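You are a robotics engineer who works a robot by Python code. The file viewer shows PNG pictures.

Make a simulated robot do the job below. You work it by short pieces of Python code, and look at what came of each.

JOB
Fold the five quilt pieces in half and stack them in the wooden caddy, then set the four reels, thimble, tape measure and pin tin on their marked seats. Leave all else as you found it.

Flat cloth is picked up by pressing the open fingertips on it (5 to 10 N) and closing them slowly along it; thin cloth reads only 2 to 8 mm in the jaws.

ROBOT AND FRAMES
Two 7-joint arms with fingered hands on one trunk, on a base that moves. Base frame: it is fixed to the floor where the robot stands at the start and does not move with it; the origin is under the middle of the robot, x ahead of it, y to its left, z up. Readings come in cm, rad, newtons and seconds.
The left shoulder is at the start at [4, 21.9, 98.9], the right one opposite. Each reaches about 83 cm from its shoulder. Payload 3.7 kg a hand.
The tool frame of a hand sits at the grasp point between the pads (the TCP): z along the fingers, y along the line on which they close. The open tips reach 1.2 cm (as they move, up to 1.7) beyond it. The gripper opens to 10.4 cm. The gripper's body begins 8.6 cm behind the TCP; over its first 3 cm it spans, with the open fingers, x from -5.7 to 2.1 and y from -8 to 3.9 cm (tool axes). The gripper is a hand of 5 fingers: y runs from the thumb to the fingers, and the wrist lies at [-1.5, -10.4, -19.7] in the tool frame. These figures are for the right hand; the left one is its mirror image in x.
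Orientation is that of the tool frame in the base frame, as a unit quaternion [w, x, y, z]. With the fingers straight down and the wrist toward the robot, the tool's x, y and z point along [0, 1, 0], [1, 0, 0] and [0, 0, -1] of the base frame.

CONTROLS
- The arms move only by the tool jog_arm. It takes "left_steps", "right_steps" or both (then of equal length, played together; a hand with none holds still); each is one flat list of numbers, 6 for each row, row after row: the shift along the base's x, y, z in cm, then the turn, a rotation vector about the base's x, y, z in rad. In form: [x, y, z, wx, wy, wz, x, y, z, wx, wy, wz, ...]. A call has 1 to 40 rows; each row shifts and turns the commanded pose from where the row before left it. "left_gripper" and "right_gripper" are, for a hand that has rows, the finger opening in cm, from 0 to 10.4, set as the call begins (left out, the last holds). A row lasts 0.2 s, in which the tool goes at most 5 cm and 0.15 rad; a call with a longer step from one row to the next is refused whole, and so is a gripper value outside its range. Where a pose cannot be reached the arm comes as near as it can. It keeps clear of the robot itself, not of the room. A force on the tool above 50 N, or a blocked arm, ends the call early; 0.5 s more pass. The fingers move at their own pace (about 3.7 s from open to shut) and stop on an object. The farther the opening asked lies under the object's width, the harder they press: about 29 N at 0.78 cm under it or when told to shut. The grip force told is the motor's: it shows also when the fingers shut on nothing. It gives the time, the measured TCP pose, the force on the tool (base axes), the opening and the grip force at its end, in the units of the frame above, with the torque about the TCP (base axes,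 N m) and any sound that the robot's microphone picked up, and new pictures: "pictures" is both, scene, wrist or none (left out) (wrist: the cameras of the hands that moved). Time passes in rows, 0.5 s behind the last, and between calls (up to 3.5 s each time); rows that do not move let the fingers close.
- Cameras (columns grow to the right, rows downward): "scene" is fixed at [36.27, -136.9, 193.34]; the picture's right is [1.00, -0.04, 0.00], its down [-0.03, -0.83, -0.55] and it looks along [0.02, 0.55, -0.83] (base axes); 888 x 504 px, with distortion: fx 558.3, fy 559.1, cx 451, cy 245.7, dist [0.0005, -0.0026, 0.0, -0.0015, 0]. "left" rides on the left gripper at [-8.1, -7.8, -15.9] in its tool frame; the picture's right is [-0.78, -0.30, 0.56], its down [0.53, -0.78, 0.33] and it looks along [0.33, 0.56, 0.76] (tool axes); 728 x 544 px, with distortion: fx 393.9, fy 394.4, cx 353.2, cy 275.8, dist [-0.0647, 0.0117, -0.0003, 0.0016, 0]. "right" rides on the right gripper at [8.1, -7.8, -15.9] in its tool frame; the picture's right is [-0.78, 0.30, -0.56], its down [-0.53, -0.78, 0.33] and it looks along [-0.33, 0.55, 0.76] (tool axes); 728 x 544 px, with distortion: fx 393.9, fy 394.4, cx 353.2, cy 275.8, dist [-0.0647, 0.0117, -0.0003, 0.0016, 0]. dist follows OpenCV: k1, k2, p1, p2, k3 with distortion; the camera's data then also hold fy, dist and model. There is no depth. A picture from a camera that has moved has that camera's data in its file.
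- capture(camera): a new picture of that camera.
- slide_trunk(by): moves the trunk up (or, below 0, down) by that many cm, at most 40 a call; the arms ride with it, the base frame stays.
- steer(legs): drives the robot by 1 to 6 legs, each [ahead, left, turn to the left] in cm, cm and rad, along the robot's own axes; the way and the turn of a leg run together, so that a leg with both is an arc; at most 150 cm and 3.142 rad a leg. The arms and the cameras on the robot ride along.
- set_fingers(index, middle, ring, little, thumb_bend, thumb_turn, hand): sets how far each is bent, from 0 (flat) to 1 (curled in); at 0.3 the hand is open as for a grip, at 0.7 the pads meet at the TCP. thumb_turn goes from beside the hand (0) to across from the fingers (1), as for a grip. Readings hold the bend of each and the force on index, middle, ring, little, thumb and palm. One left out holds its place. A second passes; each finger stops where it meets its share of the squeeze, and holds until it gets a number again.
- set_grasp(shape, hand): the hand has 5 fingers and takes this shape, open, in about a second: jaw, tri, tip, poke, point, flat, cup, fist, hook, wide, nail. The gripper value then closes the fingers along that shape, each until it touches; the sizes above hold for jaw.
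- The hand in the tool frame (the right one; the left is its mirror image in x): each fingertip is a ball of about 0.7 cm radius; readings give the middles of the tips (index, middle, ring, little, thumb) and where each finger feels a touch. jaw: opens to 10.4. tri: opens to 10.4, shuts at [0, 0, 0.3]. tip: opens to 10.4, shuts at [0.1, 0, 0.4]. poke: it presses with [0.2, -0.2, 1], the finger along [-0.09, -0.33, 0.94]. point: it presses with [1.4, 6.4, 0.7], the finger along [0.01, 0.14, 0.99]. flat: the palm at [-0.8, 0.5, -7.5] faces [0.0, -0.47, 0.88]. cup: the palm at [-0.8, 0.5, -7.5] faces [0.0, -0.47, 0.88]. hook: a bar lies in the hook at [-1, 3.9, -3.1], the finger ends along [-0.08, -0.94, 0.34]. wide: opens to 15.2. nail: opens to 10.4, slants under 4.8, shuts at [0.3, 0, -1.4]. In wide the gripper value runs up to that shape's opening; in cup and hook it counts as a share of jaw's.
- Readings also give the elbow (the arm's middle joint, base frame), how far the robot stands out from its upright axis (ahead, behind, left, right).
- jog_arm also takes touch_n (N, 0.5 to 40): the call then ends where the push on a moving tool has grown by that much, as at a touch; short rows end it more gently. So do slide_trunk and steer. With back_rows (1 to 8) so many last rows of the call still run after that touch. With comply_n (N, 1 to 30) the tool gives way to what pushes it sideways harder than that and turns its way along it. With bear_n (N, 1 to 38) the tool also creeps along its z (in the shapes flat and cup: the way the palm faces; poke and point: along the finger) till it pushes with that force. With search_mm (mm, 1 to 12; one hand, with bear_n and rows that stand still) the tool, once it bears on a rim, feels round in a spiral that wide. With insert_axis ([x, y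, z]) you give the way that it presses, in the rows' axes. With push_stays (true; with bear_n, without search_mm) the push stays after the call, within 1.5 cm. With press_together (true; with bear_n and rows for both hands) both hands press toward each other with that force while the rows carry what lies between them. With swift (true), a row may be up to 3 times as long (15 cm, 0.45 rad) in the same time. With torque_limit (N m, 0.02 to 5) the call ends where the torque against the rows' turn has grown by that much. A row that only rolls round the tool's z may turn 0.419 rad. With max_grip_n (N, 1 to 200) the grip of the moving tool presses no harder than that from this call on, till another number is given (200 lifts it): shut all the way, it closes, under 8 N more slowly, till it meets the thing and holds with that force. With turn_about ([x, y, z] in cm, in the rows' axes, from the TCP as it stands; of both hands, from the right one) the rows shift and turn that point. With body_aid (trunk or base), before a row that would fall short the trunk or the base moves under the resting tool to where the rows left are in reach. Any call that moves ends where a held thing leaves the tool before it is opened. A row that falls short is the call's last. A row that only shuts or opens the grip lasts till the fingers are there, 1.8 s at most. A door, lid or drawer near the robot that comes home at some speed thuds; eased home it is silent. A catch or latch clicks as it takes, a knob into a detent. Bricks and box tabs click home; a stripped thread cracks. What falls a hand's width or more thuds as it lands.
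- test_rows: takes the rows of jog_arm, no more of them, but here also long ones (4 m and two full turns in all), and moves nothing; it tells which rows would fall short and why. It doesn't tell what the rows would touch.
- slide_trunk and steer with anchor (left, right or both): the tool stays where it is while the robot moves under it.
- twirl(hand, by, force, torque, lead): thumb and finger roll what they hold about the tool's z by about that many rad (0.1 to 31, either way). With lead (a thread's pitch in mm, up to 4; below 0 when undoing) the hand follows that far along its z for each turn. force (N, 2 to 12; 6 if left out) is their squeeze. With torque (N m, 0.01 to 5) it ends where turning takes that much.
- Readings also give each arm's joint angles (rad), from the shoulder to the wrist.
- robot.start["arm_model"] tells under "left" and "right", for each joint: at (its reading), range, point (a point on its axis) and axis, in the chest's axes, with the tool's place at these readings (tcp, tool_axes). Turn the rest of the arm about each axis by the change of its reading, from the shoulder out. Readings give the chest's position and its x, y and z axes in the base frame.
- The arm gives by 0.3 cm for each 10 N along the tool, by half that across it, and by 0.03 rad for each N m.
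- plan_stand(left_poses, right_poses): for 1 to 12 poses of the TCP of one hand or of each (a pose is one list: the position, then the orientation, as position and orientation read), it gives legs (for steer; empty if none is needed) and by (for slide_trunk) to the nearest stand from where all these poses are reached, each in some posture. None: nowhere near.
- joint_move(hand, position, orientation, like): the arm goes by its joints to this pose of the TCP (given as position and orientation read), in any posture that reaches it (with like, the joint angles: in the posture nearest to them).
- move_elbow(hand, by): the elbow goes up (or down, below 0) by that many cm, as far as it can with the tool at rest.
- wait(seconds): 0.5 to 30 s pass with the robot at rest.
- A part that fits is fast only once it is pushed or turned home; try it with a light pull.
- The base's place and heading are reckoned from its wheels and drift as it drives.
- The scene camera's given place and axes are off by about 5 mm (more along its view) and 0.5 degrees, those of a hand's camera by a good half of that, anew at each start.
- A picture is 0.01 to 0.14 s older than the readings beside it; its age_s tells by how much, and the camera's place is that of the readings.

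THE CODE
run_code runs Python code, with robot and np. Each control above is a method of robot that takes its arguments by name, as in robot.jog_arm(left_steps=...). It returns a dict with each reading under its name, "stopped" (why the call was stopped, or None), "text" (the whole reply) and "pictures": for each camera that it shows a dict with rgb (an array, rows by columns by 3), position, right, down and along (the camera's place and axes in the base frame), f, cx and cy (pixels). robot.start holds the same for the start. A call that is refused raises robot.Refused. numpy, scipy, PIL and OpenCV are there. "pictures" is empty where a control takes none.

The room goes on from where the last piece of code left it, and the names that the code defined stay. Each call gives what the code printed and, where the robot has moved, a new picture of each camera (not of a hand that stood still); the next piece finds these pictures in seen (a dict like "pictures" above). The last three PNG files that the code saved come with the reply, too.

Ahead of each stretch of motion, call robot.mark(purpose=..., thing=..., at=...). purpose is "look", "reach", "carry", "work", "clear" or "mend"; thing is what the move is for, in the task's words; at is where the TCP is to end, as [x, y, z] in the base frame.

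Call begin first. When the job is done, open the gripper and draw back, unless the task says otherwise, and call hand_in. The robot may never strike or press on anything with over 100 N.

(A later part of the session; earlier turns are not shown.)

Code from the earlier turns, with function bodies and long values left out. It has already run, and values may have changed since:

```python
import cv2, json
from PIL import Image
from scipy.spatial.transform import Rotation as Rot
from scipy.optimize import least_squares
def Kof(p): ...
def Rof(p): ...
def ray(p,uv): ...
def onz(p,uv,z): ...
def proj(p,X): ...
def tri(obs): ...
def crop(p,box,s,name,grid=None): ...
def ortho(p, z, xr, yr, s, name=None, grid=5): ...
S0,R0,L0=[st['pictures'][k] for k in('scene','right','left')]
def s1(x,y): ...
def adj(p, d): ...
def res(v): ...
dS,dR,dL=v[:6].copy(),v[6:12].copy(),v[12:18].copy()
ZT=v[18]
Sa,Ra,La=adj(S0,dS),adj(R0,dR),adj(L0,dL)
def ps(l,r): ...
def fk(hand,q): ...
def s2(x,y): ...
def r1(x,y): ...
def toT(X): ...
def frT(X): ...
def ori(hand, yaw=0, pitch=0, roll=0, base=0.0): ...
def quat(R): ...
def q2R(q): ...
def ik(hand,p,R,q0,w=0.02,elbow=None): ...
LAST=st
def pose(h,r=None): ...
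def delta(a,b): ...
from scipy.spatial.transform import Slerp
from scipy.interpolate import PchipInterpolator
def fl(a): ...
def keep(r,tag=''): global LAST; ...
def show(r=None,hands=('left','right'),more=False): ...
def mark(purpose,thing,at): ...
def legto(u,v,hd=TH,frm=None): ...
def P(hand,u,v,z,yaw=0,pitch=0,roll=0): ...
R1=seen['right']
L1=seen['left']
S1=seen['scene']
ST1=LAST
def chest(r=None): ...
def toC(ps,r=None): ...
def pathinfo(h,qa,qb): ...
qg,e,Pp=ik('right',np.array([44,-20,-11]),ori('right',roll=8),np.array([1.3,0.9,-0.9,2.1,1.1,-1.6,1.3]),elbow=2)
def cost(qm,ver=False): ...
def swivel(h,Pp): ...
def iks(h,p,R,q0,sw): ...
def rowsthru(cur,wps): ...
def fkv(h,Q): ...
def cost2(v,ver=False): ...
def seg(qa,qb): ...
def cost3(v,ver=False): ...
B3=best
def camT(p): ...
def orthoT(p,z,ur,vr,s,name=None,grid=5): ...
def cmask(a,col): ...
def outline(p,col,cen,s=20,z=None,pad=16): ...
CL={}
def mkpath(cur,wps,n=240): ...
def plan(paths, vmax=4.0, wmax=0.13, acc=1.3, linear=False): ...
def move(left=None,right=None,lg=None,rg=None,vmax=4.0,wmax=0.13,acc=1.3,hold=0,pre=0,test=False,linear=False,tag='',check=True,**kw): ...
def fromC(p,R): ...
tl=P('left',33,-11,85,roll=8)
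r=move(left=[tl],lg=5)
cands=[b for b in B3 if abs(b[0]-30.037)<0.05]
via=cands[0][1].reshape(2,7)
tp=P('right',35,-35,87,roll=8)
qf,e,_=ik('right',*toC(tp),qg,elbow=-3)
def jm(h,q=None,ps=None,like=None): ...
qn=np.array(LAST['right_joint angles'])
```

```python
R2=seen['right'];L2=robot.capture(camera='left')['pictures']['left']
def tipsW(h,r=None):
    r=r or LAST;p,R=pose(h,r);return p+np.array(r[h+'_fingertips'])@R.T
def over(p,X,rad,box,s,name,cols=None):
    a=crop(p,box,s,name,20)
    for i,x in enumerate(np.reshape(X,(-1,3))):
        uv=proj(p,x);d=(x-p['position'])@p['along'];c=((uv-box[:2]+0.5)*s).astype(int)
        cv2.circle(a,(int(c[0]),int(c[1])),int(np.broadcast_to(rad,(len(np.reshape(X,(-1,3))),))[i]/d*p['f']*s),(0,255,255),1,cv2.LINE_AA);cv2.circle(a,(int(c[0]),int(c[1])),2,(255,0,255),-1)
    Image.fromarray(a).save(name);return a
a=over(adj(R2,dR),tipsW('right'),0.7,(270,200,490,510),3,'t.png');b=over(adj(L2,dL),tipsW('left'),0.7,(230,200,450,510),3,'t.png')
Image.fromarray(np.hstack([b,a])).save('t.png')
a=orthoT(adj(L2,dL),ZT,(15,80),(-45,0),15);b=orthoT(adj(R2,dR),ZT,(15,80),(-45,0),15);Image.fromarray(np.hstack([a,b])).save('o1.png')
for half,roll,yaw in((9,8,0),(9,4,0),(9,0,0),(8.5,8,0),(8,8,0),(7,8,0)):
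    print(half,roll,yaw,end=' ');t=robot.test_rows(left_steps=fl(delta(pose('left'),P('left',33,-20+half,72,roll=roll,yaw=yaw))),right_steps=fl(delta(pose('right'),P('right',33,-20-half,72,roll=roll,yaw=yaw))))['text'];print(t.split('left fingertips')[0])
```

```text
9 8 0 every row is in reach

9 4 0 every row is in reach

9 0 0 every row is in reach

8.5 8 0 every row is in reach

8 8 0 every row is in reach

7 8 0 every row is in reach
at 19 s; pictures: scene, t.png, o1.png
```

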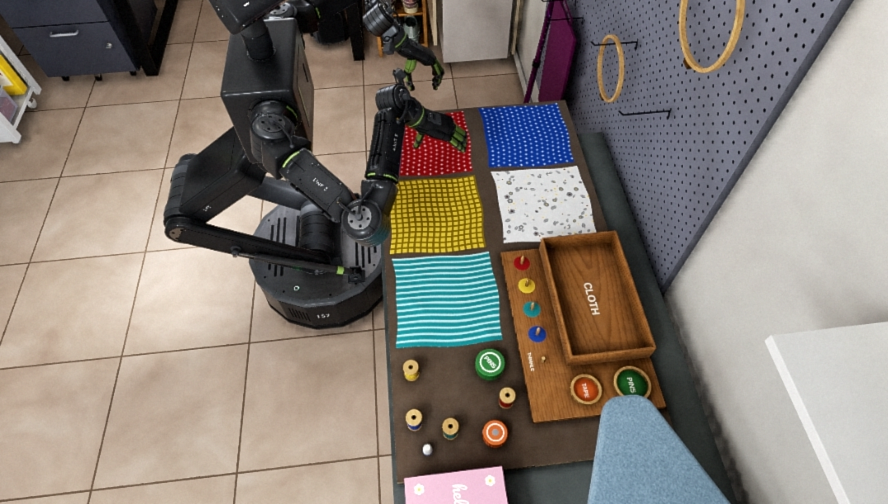

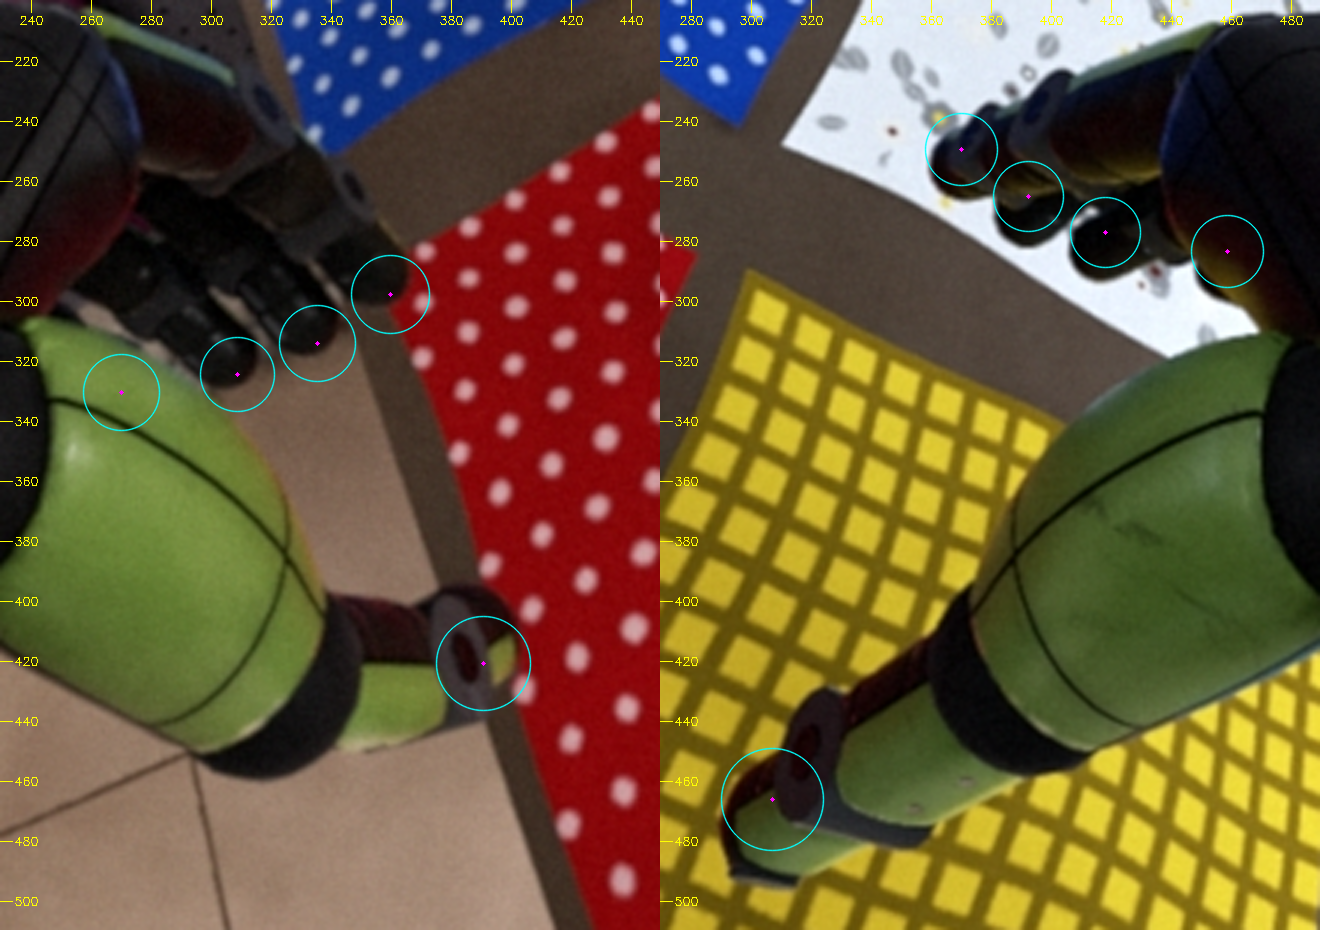

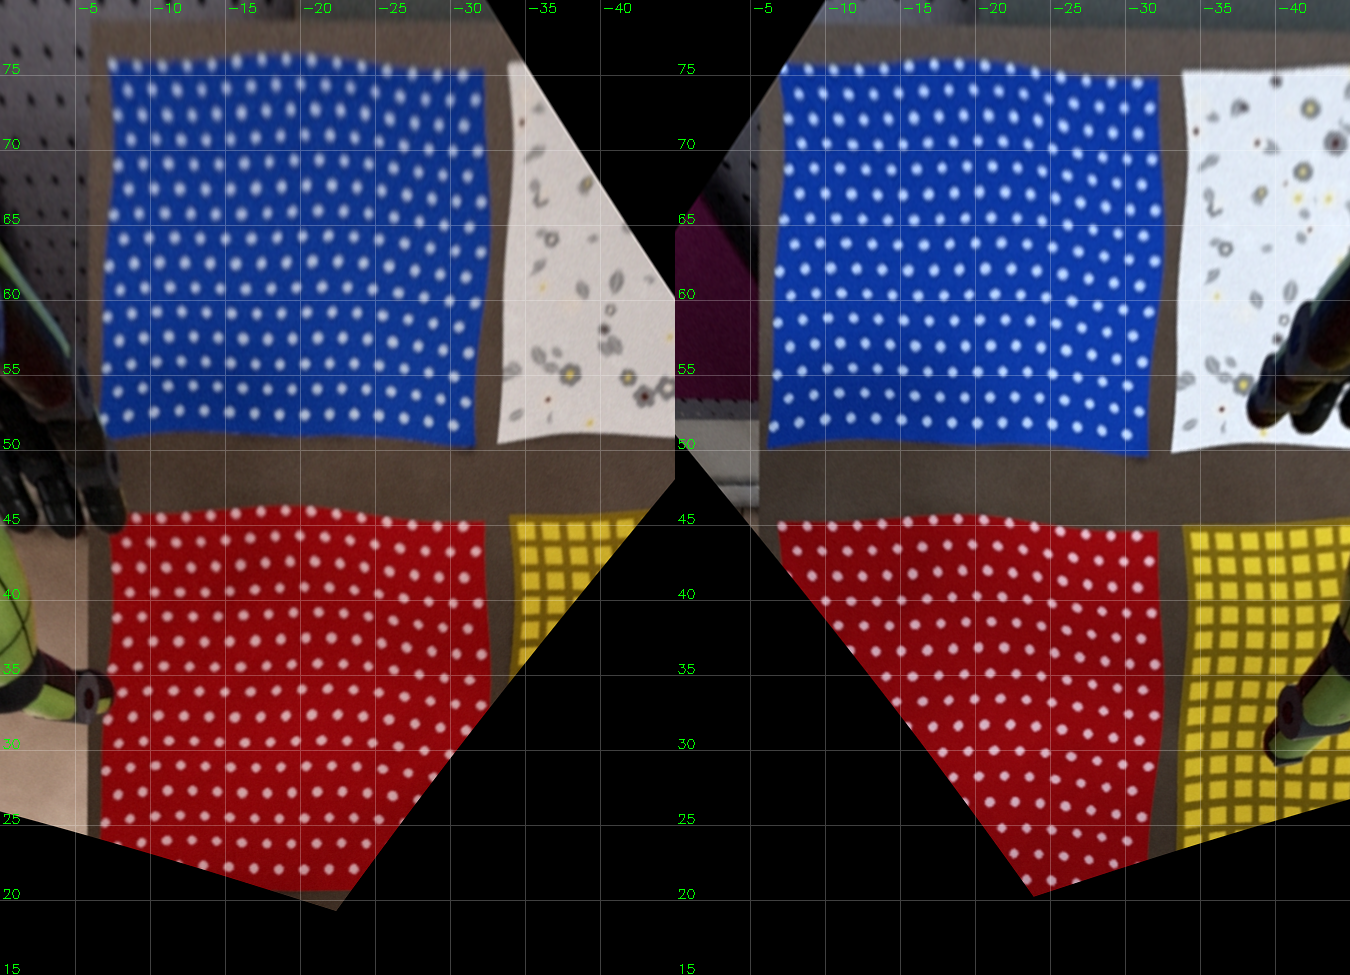

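```python
a=over(R2,tipsW('right'),0.7,(270,200,490,510),3,'t.png');b=over(L2,tipsW('left'),0.7,(230,200,450,510),3,'t.png')
Image.fromarray(np.hstack([b,a])).save('t.png')
S2=seen['scene']
a=over(adj(S2,dS),np.vstack([L2['position'],R2['position'],tipsW('left'),tipsW('right')]),0.7,(350,0,490,170),6,'t2.png')
b=over(adj(S1,dS),np.vstack([L1['position'],tipsW('left',ST1)]),0.7,(380,0,520,170),6,'t2.png')
Image.fromarray(np.hstack([a,b])).save('t2.png')
```

```text
at 19 s; pictures: t.png, t2.png
```

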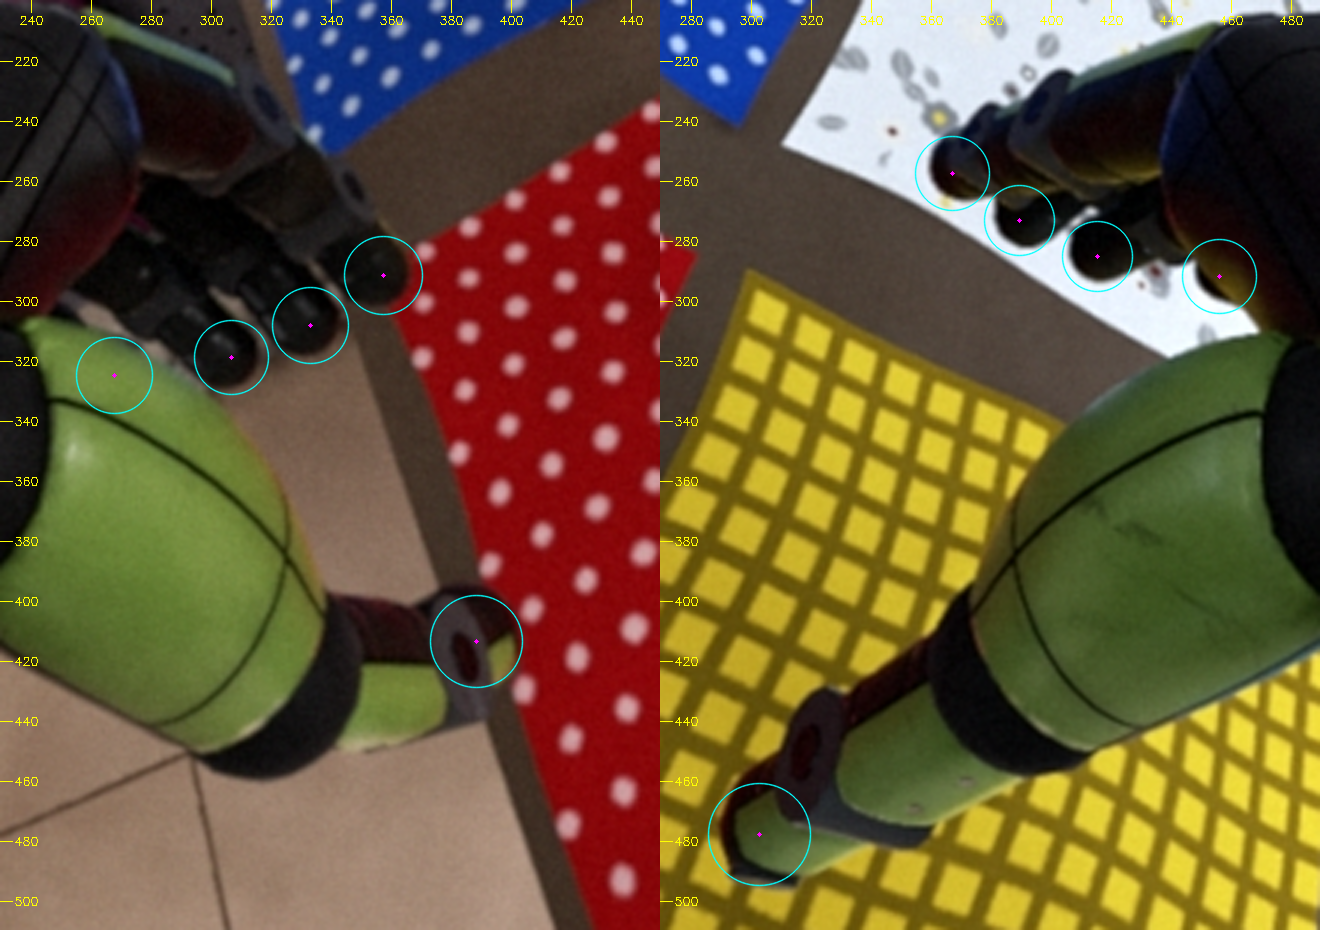

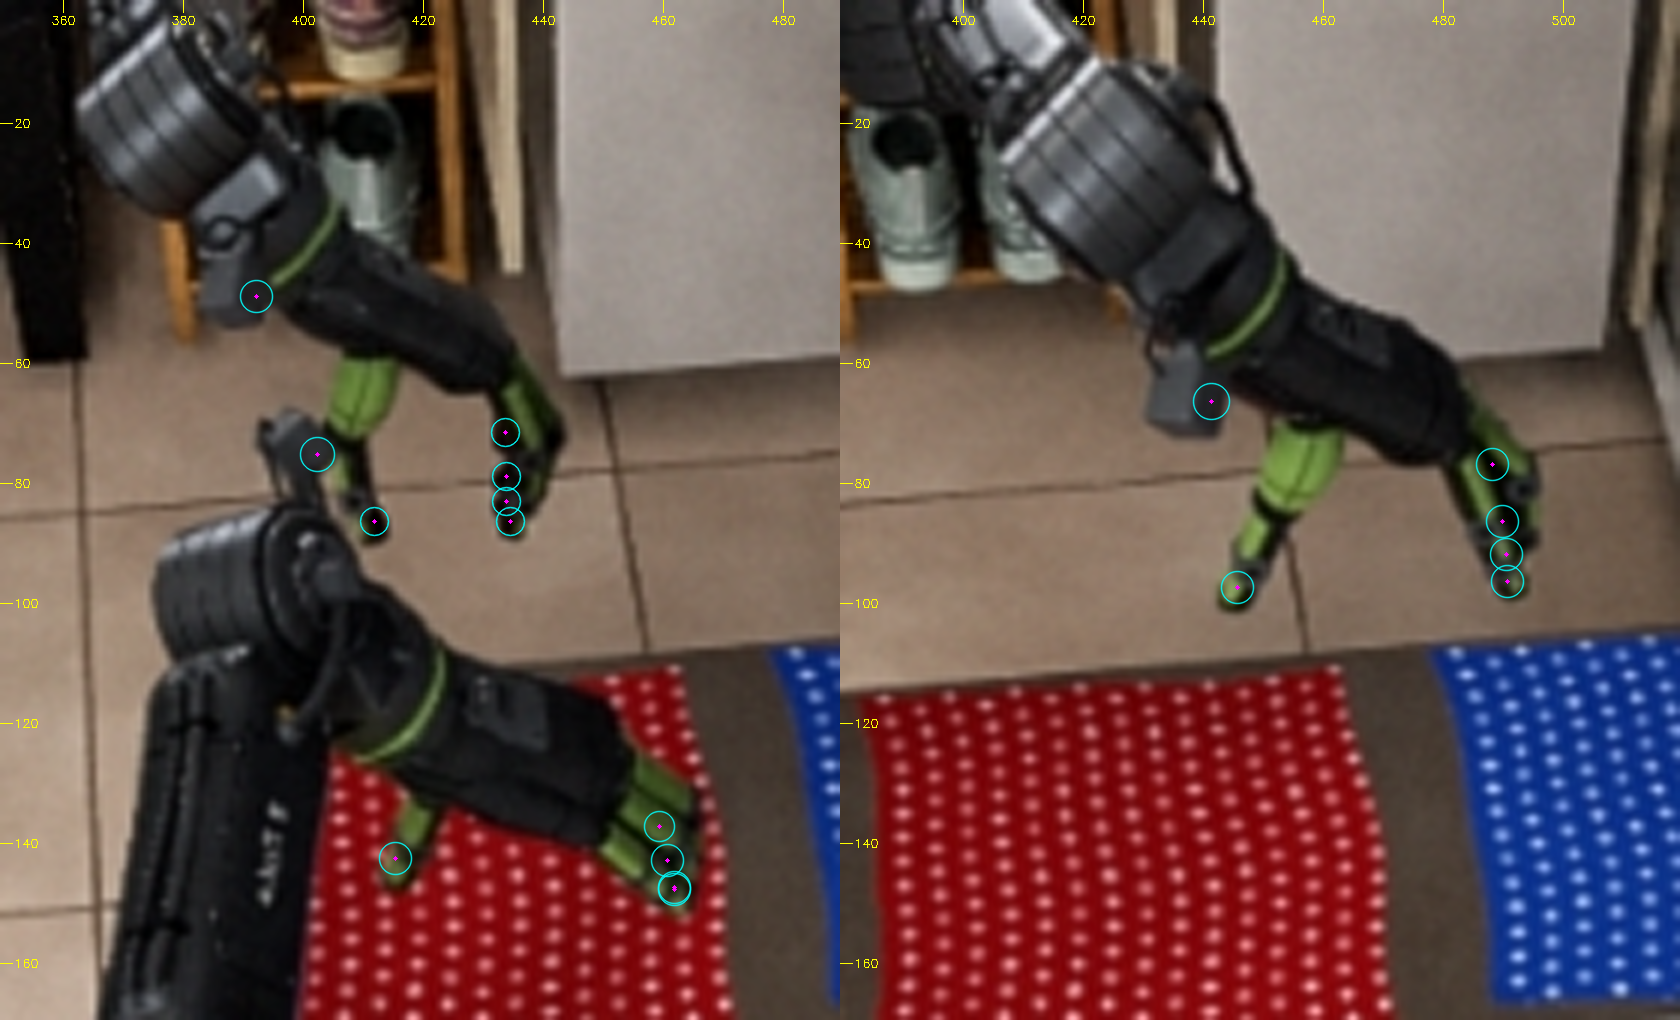

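```python
from scipy.ndimage import map_coordinates,gaussian_filter
HP=np.array([(728,370),(560,255),(500,195),(440,198),(350,235),(345,300),(315,410),(278,470),(290,505),(380,490),(500,430),(560,544),(728,544)],float)
def handmask(h):
    m=np.ones((544,728),'u1');pp=HP.copy()
    if h=='left': pp[:,0]=713-pp[:,0];pp[[0,-1],0]=0
    cv2.fillPoly(m,[pp.astype(np.int32)],0);return m
def samp(img,uv): return np.stack([map_coordinates(img[...,c],[uv[:,1],uv[:,0]],order=1,mode='nearest') for c in range(3)],1)
def fproj(p,X):
    c=(X-np.array(p['position']))@Rof(p).T;x=c[:,0]/c[:,2];y=c[:,1]/c[:,2];k1,k2,p1,p2,k3=p['dist'];r2=x*x+y*y;rad=1+k1*r2+k2*r2**2
    uv=np.c_[p['f']*(x*rad+2*p1*x*y+p2*(r2+2*x*x))+p['cx'],p['fy']*(y*rad+p1*(r2+2*y*y)+2*p2*x*y)+p['cy']]
    uv[(c[:,2]<=0)|(r2>2.5)]=-100;return uv
def register(p,h,regs,ref=None,init=(0,0,0,0),extra=None):
    # regs: list of (u0,u1,v0,v1,z) on the start map; returns shift map->told (du,dv,dz,dth) about the regions' middle
    ref=ref or Sa;X=np.vstack([np.array([[u,v,g[4]] for u in np.arange(g[0],g[1],0.3) for v in np.arange(g[2],g[3],0.3)]) for g in regs])
    pt=camT(p);uv=fproj(pt,X+np.array(init[:3]));m=handmask(h) if extra is None else handmask(h)*extra
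    ok=(uv[:,0]>10)&(uv[:,0]<718)&(uv[:,1]>10)&(uv[:,1]<534);ok[ok]=m[uv[ok,1].astype(int),uv[ok,0].astype(int)]>0
    X=X[ok];c=X.mean(0);A=samp(ref['rgb'].astype(float),fproj(camT(ref),X));A=np.c_[A,np.ones(len(A))];Q=np.linalg.qr(A)[0];d=np.array(init,float)
    for sg in(5,2.0):
        img=cv2.GaussianBlur(p['rgb'].astype('f4'),(0,0),sg)
        def f(d):
            Y=(X-c)@Rot.from_euler('z',d[3]).as_matrix().T+c+d[:3];B=samp(img,fproj(pt,Y));return ((B-Q@(Q.T@B))/B.std()).ravel()
        s=least_squares(f,d,diff_step=None,x_scale=[1,1,1,.03],jac=lambda d:np.stack([(f(d+e)-f(d-e))/(2*e.sum()) for e in np.diag([.03,.03,.03,.002])],1));d=s.x
    print(h,'n',len(X),'mid',c,'shift',np.round(d[:3],2),'turn %.4f'%d[3],'rms %.2f'%np.sqrt(np.mean(s.fun**2)))
    return lambda Y,c=c,d=d:(np.array(Y,float)-c)@Rot.from_euler('z',d[3]).as_matrix().T+c+d[:3]
gL=register(L2,'left',[(19,77,-45,-6.5,ZT)]);gR=register(R2,'right',[(19,77,-45,-6.5,ZT)])
register(L0,'left',[(19,77,-55,-6.5,ZT)]);register(R0,'right',[(19,46,-85,-6.5,ZT),(49,77,-55,-30,ZT)]);register(L1,'left',[(19,77,-55,-6.5,ZT)]);register(R1,'right',[(19,46,-85,-6.5,ZT),(49,77,-55,-30,ZT)]);
print(gL([32.7,-11,ZT]),gR([32.25,-29,ZT]))
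```

```text
left n 18248 mid [ 51.09 -22.96  70.92] shift [-0.06  0.14 -0.05] turn -0.0103 rms 0.20
right n 18259 mid [ 53.09 -24.88  70.92] shift [0.14 0.18 0.62] turn -0.0076 rms 0.19
left n 14232 mid [ 60.62 -24.44  70.92] shift [-0.29  0.05 -0.05] turn -0.0107 rms 0.14
right n 16455 mid [ 40.87 -47.59  70.92] shift [0.44 0.12 0.41] turn 0.0010 rms 0.17
left n 17017 mid [ 55.16 -35.06  70.92] shift [-0.14  0.29 -0.06] turn -0.0096 rms 0.13
right n 12173 mid [ 32.77 -63.81  70.92] shift [0.52 0.35 0.4 ] turn 0.0020 rms 0.16
[ 32.77 -10.67  70.86] [ 32.36 -28.66  71.53]
at 19 s; pictures: none, as the robot has not moved
```

```python
PK=dict(roll=8,pitch=2)
tl=P('left',32.8,-10.8,72.6,**PK);tr=P('right',32.4,-28.8,73.2,**PK)
mark('reach','red quilt piece',tr[0])
r=move(left=[P('left',32.85,-10.8,78,**PK),tl],right=[P('right',32.8,-29.6,78.5,**PK),tr],rg=5,vmax=2.0,acc=0.7,hold=1);show(r,more=True)
def still(n,hands=('left','right'),lg=None,rg=None,tag='',**kw):
    a={h+'_steps':[0.]*(6*n) for h in hands}
    if lg is not None:a['left_gripper']=float(lg)
    if rg is not None:a['right_gripper']=float(rg)
    r=keep(robot.jog_arm(**a,**kw),tag)
    if r['stopped']: print('STOPPED',r['stopped'])
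    return r
mark('work','red quilt piece',tr[0]-[0,0,.8])
r=still(6,bear_n=7);show(r,more=True);print(r['text'])
```

```text
t 21.7 stopped None base [-6.74, -20.14, 0.076] chest [-6.9, -19.7, 98.75]
  left T [ 32.74 -10.91  72.65] z [ 0.04 -0.14 -0.99] F [-0.4, 0.2, 0.2] gap 4.95 grip 0.1 ff [0.1, 0.1, 0.0, 0.0, 0.0, 0.0]
     q [1.297, 0.738, -1.567, 2.309, 0.606, -1.461, 1.655] elbow [17.8, 23.99, 92.1] tips [[-0.65, 3.26, 0.42], [1.07, 3.24, 0.42], [2.66, 3.37, 0.02], [4.33, 3.53, -1.34], [-0.03, -3.25, 0.29]]
  right T [ 32.41 -28.72  73.18] z [ 0.03  0.14 -0.99] F [0.2, 0.4, 0.1] gap 4.95 grip 0.1 ff [0.0, 0.1, 0.1, 0.0, 0.1, 0.0]
     q [1.07, 0.763, -1.297, 2.334, 0.59, -1.555, 1.48] elbow [21.51, -60.19, 87.6] tips [[0.56, 3.16, 0.43], [-1.1, 3.22, 0.34], [-2.63, 3.2, 0.03], [-4.4, 3.44, -1.22], [0.0, -3.18, 0.28]]
t 23.2 stopped None base [-6.74, -20.14, 0.076] chest [-7.0, -19.72, 98.75]
  left T [ 32.66 -11.01  72.35] z [ 0.04 -0.14 -0.99] F [-0.6, 1.3, 8.1] gap 5.03 grip 0.0 ff [0.0, 0.0, 0.0, 0.1, 0.2, 0.0]
     q [1.288, 0.735, -1.569, 2.302, 0.602, -1.457, 1.653] elbow [17.8, 23.92, 91.89] tips [[-0.65, 3.26, 0.42], [1.07, 3.24, 0.42], [2.66, 3.37, 0.02], [4.33, 3.53, -1.34], [0.14, -3.28, 0.29]]
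  right T [ 32.42 -28.64  72.77] z [ 0.03  0.14 -0.99] F [0.4, -0.7, 5.4] gap 5.03 grip 0.1 ff [0.0, 0.0, 0.0, 0.1, 0.3, 0.1]
     q [1.059, 0.759, -1.302, 2.325, 0.578, -1.546, 1.478] elbow [21.5, -60.12, 87.41] tips [[0.56, 3.16, 0.43], [-1.1, 3.22, 0.34], [-2.63, 3.2, 0.03], [-4.4, 3.44, -1.22], [-0.1, -3.31, 0.29]]
clock: 23.2
left_position: [33.37, -8.63, 72.35]
left_orientation: [0.064, 0.681, 0.729, -0.035]
left_contact_force: [-0.6, 1.3, 8.1]
left_mean force: [-0.57, 0.86, 5.36]
left_torque: [0.01, 0.24, -0.04]
left_finger_gap: 5.03
left_finger_force: 0.0
left_shape: jaw
left_bend: [0.51, 0.51, 0.5, 0.51, 0.5, 1.0]
left_finger forces: [0.0, 0.0, 0.0, 0.1, 0.2, 0.0]
left_fingertips: [[-0.65, 3.26, 0.42], [1.07, 3.24, 0.42], [2.66, 3.37, 0.02], [4.33, 3.53, -1.34], [0.14, -3.28, 0.29]]
left_joint angles: [1.288, 0.735, -1.569, 2.302, 0.602, -1.457, 1.653]
left_elbow: [17.8, 23.92, 91.89]
right_position: [34.4, -26.23, 72.77]
right_orientation: [-0.04, 0.679, 0.731, 0.058]
right_contact_force: [0.4, -0.7, 5.4]
right_mean force: [0.1, -0.42, 4.87]
right_torque: [-0.05, 0.16, 0.02]
right_finger_gap: 5.03
right_finger_force: 0.1
right_shape: jaw
right_bend: [0.51, 0.51, 0.51, 0.5, 0.5, 1.0]
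right_finger forces: [0.0, 0.0, 0.0, 0.1, 0.3, 0.1]
right_fingertips: [[0.56, 3.16, 0.43], [-1.1, 3.22, 0.34], [-2.63, 3.2, 0.03], [-4.4, 3.44, -1.22], [-0.1, -3.31, 0.29]]
right_joint angles: [1.059, 0.759, -1.302, 2.325, 0.578, -1.546, 1.478]
right_elbow: [21.5, -60.12, 87.41]
left joints allow a turn about the tool's z of: [1.047, -1.396]
right joints allow a turn about the tool's z of: [1.396, -4.363]
trunk travel left (down, up): [-22.5, 24.6]
robot x, y, heading: [-6.74, -20.14, 0.076]
stands out: [48.0, 43.0, 48.0, 49.0]
chest position: [-7.0, -19.72, 98.75]
chest axes: [[0.9974, 0.0718, 0.0], [-0.0718, 0.9974, 0.0], [0.0001, 0.0, 1.0]]
at 23 s; pictures: scene, right, left
```

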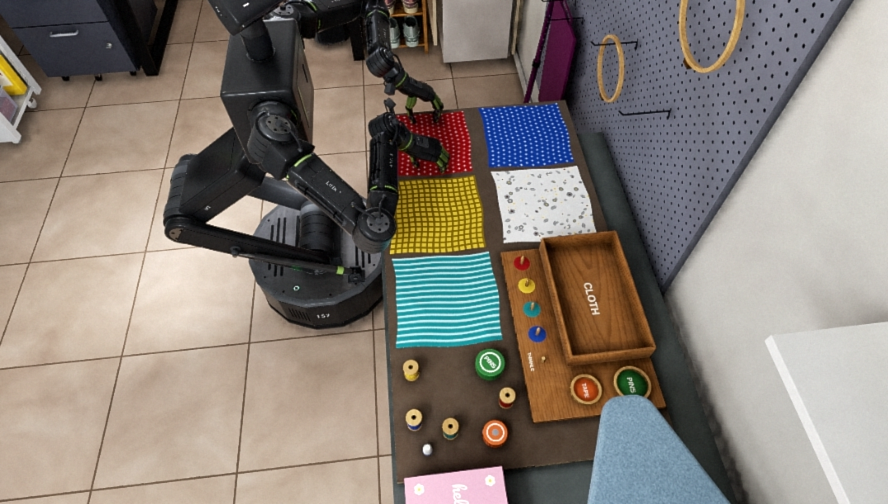

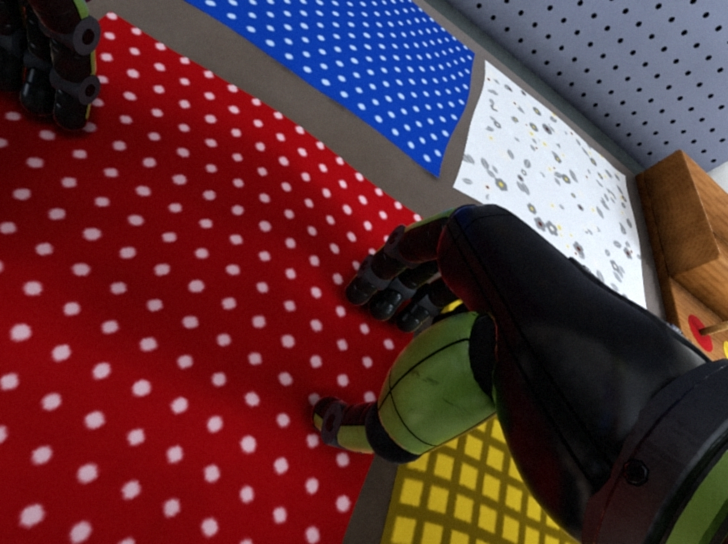

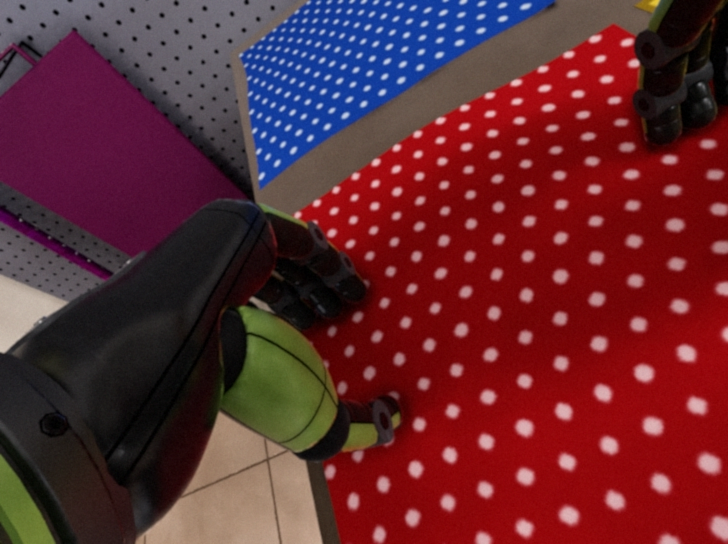

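```python
def cop(h,r=None):
    r=r or LAST;F=np.array(r[h+'_contact_force']);T=np.array(r[h+'_torque'])*100
    return toT([(-T[1]-1.2*F[0])/F[2],(T[0]-1.2*F[1])/F[2],0])[:2]
w=frT([0,np.radians(3),0]);rows=np.zeros((6,6));rows[:3,3:]=w/3
r=keep(robot.jog_arm(left_steps=fl(rows),right_steps=fl(rows),bear_n=7));show(r,more=True)
for h in('left','right'):print(r[h+'_torque'],cop(h),r.get(h+'_mean force'))
print([k for k in r if 'touch' in k or 'feel' in k])
```

```text
t 24.9 stopped None base [-6.74, -20.14, 0.076] chest [-7.03, -19.72, 98.75]
  left T [ 32.81 -10.96  72.35] z [ 0.   -0.14 -0.99] F [-0.5, 0.5, 7.7] gap 4.99 grip 0.1 ff [0.0, 7.5, 0.0, 0.0, 0.0, 0.1]
     q [1.297, 0.733, -1.553, 2.276, 0.661, -1.445, 1.63] elbow [17.91, 23.8, 92.11] tips [[-0.65, 3.26, 0.42], [1.05, 3.11, 0.34], [2.66, 3.37, 0.02], [4.33, 3.53, -1.34], [0.0, -3.25, 0.33]]
  right T [ 32.54 -28.61  72.85] z [-0.    0.14 -0.99] F [0.0, -0.2, 6.6] gap 4.95 grip 0.0 ff [0.1, 1.1, 0.1, 0.1, 0.0, 0.0]
     q [1.07, 0.754, -1.286, 2.302, 0.63, -1.546, 1.461] elbow [21.69, -60.0, 87.6] tips [[0.56, 3.16, 0.43], [-1.11, 3.13, 0.34], [-2.63, 3.2, 0.03], [-4.4, 3.44, -1.22], [-0.02, -3.25, 0.28]]
[0.13, -0.3, 0.03] [4.08 1.32] [-0.21, 0.47, 6.87]
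[-0.08, -0.18, 0.0] [ 2.64 -1.37] [0.76, 0.11, 7.08]
['left_touch', 'right_touch']
at 25 s; pictures: scene
```

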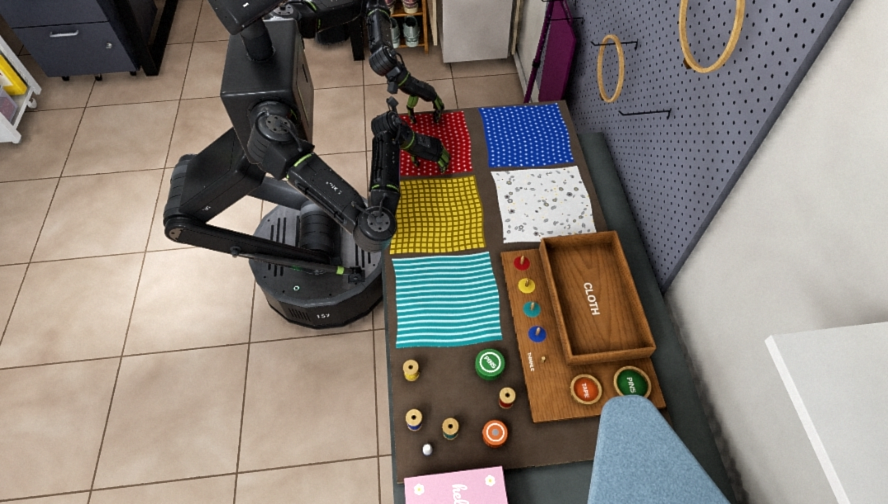

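```python
print(r['left_touch'],r['right_touch'])
w=frT([0,np.radians(-1.5),0]);rows=np.zeros((3,6));rows[0,3:]=w
r=keep(robot.jog_arm(left_steps=fl(rows),right_steps=fl(rows),bear_n=8));show(r)
for h in('left','right'):print(r[h+'_torque'],cop(h),r.get(h+'_mean force'))
r=still(11,lg=0,rg=0,bear_n=8);show(r,more=True)
for h in('left','right'):print(r[h+'_torque'],r.get(h+'_mean force'),r.get(h+'_touch'))
```

```text
[None, [1.45, 3.0, 1.14], None, None, None] [None, [-1.49, 2.93, 1.16], None, None, None]
t 25.9 stopped None base [-6.74, -20.14, 0.076] chest [-7.06, -19.72, 98.75]
  left T [ 32.7  -11.    72.34] z [ 0.02 -0.14 -0.99] F [-1.7, 0.3, 7.9] gap 4.95 grip 0.1 ff [0.0, 7.2, 0.1, 0.1, 0.0, 0.1]
  right T [ 32.48 -28.65  72.76] z [ 0.02  0.13 -0.99] F [-0.4, -0.6, 8.3] gap 4.99 grip 0.0 ff [0.0, 1.7, 0.0, 0.1, 0.0, 0.0]
[0.13, -0.23, 0.06] [3.28 1.37] [-1.29, 0.33, 7.59]
[-0.1, -0.23, -0.02] [ 2.74 -1.32] [-0.29, -0.42, 7.48]
STOPPED stopped in row 1 (right hand): the held thing left the tool; the commanded pose is now the measured one
t 28.9 stopped stopped in row 1 (right hand): the held thing left the tool; the commanded pose is now the measured one base [-6.74, -20.14, 0.076] chest [-6.9, -19.71, 98.74]
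  left T [ 32.91 -11.01  72.27] z [ 0.02 -0.14 -0.99] F [0.4, -0.3, 2.9] gap 0.7 grip 29.3 ff [0.0, 0.0, 0.4, 0.0, 0.0, 0.1]
     q [1.288, 0.733, -1.557, 2.286, 0.628, -1.452, 1.637] elbow [17.89, 23.8, 91.91] tips [[-0.7, 0.35, 0.49], [1.06, 1.29, 0.14], [2.7, 0.54, 0.17], [4.37, 0.76, -1.14], [-0.03, -0.8, -0.03]]
  right T [ 32.57 -28.63  72.59] z [ 0.02  0.13 -0.99] F [0.1, 0.2, 0.0] gap 0.43 grip 29.2 ff [0.0, 0.1, 0.0, 0.1, 0.1, 0.1]
     q [1.061, 0.754, -1.297, 2.313, 0.593, -1.548, 1.466] elbow [21.49, -59.99, 87.3] tips [[0.47, -0.66, 0.07], [-1.06, 1.52, 0.1], [-2.72, 0.32, -0.16], [-4.3, 0.58, -1.15], [-0.46, 0.53, -0.38]]
[0.12, -0.02, 0.02] None [None, None, [3.1, 0.39, 0.85], None, None]
[-0.02, 0.01, -0.01] None None
at 29 s; pictures: scene, right, left
```

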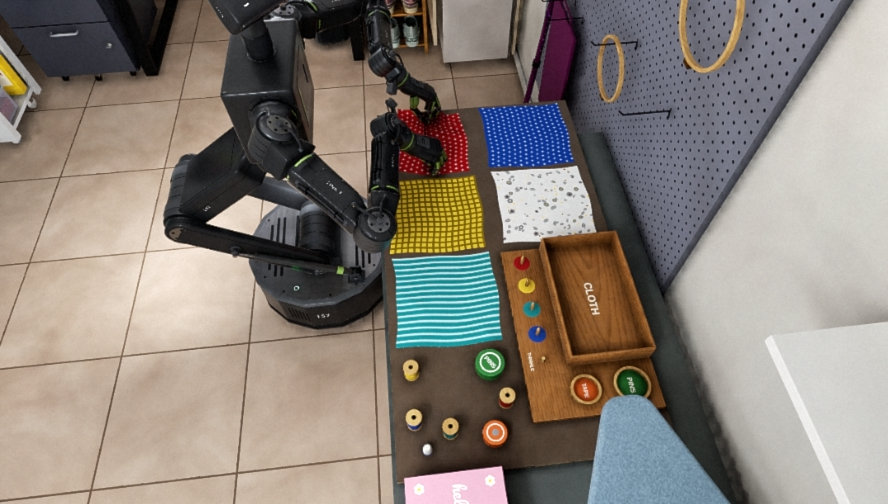

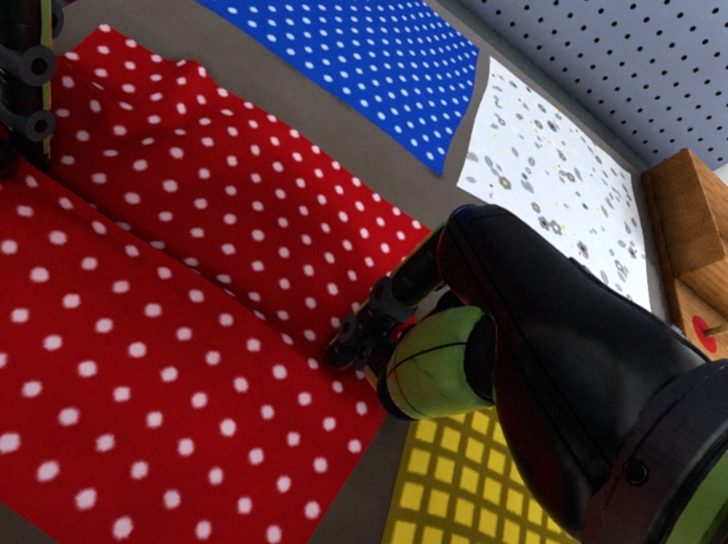

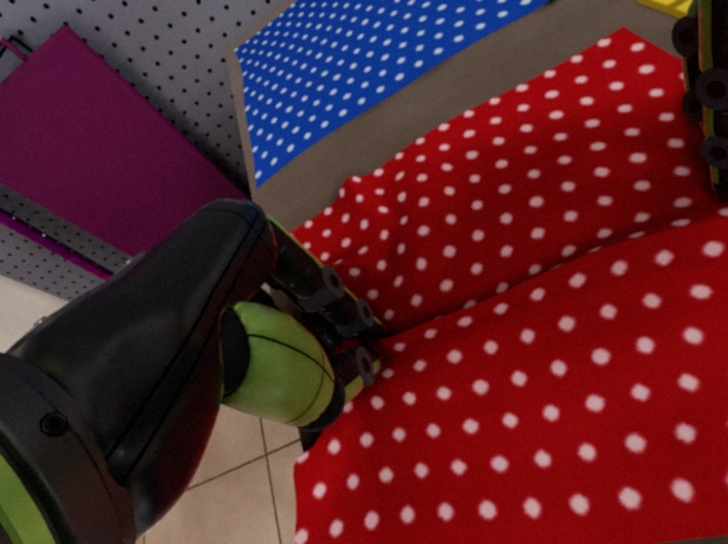

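```python
a=crop(seen['left'],(220,220,460,460),3,'t.png',20);b=crop(seen['right'],(270,220,510,460),3,'t.png',20);Image.fromarray(np.hstack([a,b])).save('t.png')
a=orthoT(seen['left'],70.86,(15,50),(-38,-2),16);b=orthoT(seen['right'],71.5,(15,50),(-38,-2),16);c=orthoT(adj(seen['scene'],dS),ZT,(15,50),(-38,-2),16);Image.fromarray(np.hstack([a,b,c])).save('o1.png')
print(r['text'])
```

```text
clock: 28.9
left_position: [33.62, -8.61, 72.27]
left_orientation: [0.058, 0.68, 0.73, -0.04]
left_contact_force: [0.4, -0.3, 2.9]
left_torque: [0.12, -0.02, 0.02]
left_finger_gap: 0.7
left_finger_force: 29.3
left_shape: jaw
left_bend: [0.69, 0.69, 0.7, 0.7, 0.66, 1.0]
left_finger forces: [0.0, 0.0, 0.4, 0.0, 0.0, 0.1]
left_fingertips: [[-0.7, 0.35, 0.49], [1.06, 1.29, 0.14], [2.7, 0.54, 0.17], [4.37, 0.76, -1.14], [-0.03, -0.8, -0.03]]
left_touch: [-, -, [3.1, 0.39, 0.85], -, -]
left_joint angles: [1.288, 0.733, -1.557, 2.286, 0.628, -1.452, 1.637]
left_elbow: [17.89, 23.8, 91.91]
right_position: [34.54, -26.21, 72.59]
right_orientation: [-0.043, 0.678, 0.732, 0.051]
right_contact_force: [0.1, 0.2, 0.0]
right_torque: [-0.02, 0.01, -0.01]
right_finger_gap: 0.43
right_finger_force: 29.2
right_shape: jaw
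right_bend: [0.73, 0.66, 0.72, 0.71, 0.71, 1.0]
right_finger forces: [0.0, 0.1, 0.0, 0.1, 0.1, 0.1]
right_fingertips: [[0.47, -0.66, 0.07], [-1.06, 1.52, 0.1], [-2.72, 0.32, -0.16], [-4.3, 0.58, -1.15], [-0.46, 0.53, -0.38]]
right_joint angles: [1.061, 0.754, -1.297, 2.313, 0.593, -1.548, 1.466]
right_elbow: [21.49, -59.99, 87.3]
left joints allow a turn about the tool's z of: [1.047, -1.396]
right joints allow a turn about the tool's z of: [1.396, -4.363]
trunk travel left (down, up): [-22.5, 24.7]
robot x, y, heading: [-6.74, -20.14, 0.076]
stands out: [47.0, 43.0, 48.0, 49.0]
chest position: [-6.9, -19.71, 98.74]
chest axes: [[0.9974, 0.0717, -0.0011], [-0.0717, 0.9974, 0.0001], [0.0011, -0.0001, 1.0]]
stopped in row 1 (right hand): the held thing left the tool; the commanded pose is now the measured one
at 29 s; pictures: t.png, o1.png
```

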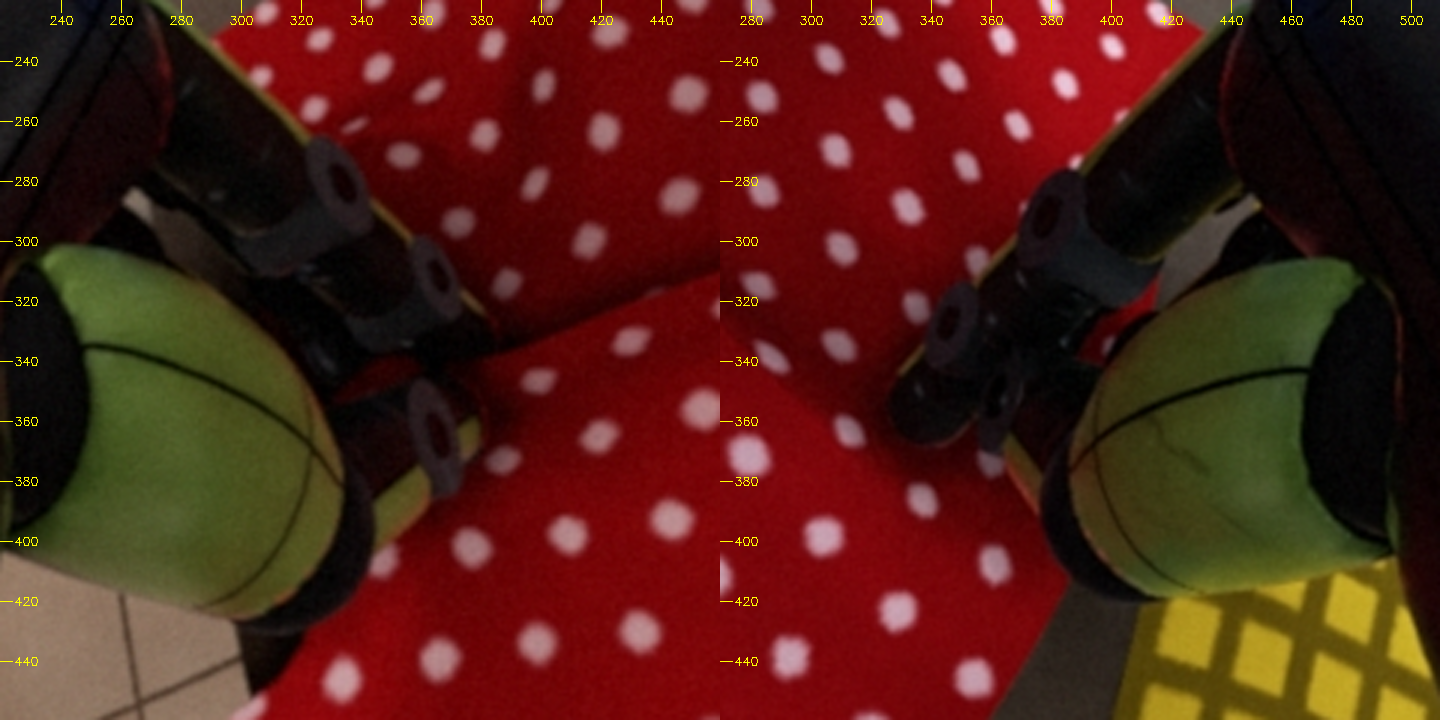

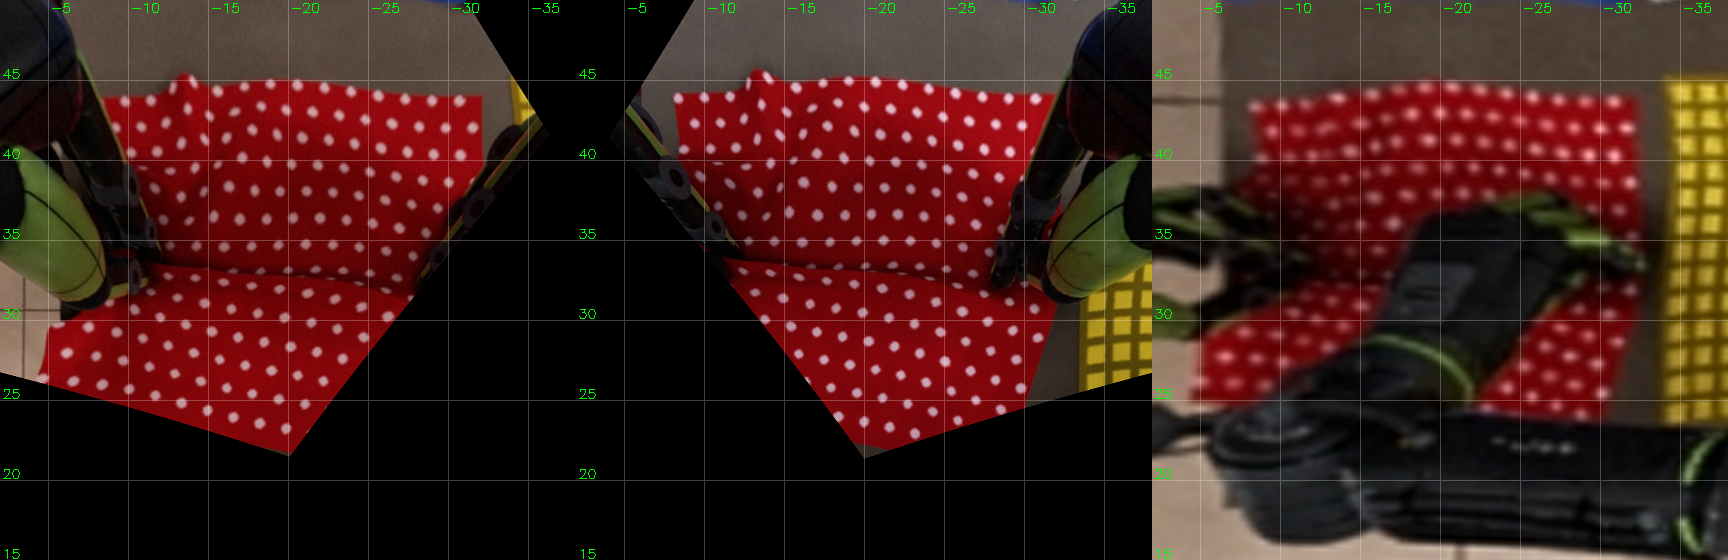

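```python
PK2=dict(roll=5,pitch=1.5,yaw=4)
tr=P('right',32.3,-28.9,73.1,**PK2)
mark('mend','red quilt piece',tr[0])
r=move(right=[P('right',32.4,-28.8,74.3,**PK2)],rg=7.5,vmax=1,acc=1,hold=9,check=False);show(r,('right',),True)
r=move(right=[tr],vmax=1,acc=1,check=False)
r=still(6,('right',),bear_n=10);show(r,('right',),True);print(cop('right'),r.get('right_touch'))
```

```text
t 31.6 stopped None base [-6.74, -20.14, 0.076] chest [-6.92, -19.72, 98.74]
  right T [ 32.43 -28.79  74.3 ] z [ 0.02  0.09 -1.  ] F [0.1, 0.5, -0.2] gap 7.41 grip 0.0 ff [0.1, 0.0, 0.1, 0.0, 0.0, 0.0]
     q [1.108, 0.756, -1.283, 2.33, 0.648, -1.567, 1.396] elbow [22.09, -59.99, 88.42] tips [[0.54, 4.36, 0.41], [-1.09, 4.46, 0.46], [-2.74, 4.48, 0.01], [-4.27, 4.53, -1.4], [-0.05, -4.59, 0.32]]
t 34.1 stopped None base [-6.74, -20.14, 0.076] chest [-7.02, -19.71, 98.73]
  right T [ 32.3  -28.81  72.72] z [ 0.01  0.08 -1.  ] F [-1.5, -0.5, 10.3] gap 7.33 grip 2.6 ff [0.1, 0.0, 0.0, 0.1, 0.0, 0.0]
     q [1.075, 0.754, -1.304, 2.314, 0.606, -1.548, 1.393] elbow [21.7, -59.99, 87.59] tips [[0.58, 3.97, 0.37], [-1.06, 4.28, 0.46], [-2.68, 3.77, 0.01], [-4.32, 4.03, -1.17], [-0.12, -4.53, 0.29]]
[-3.31 -1.07] None
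at 34 s; pictures: scene, right
```

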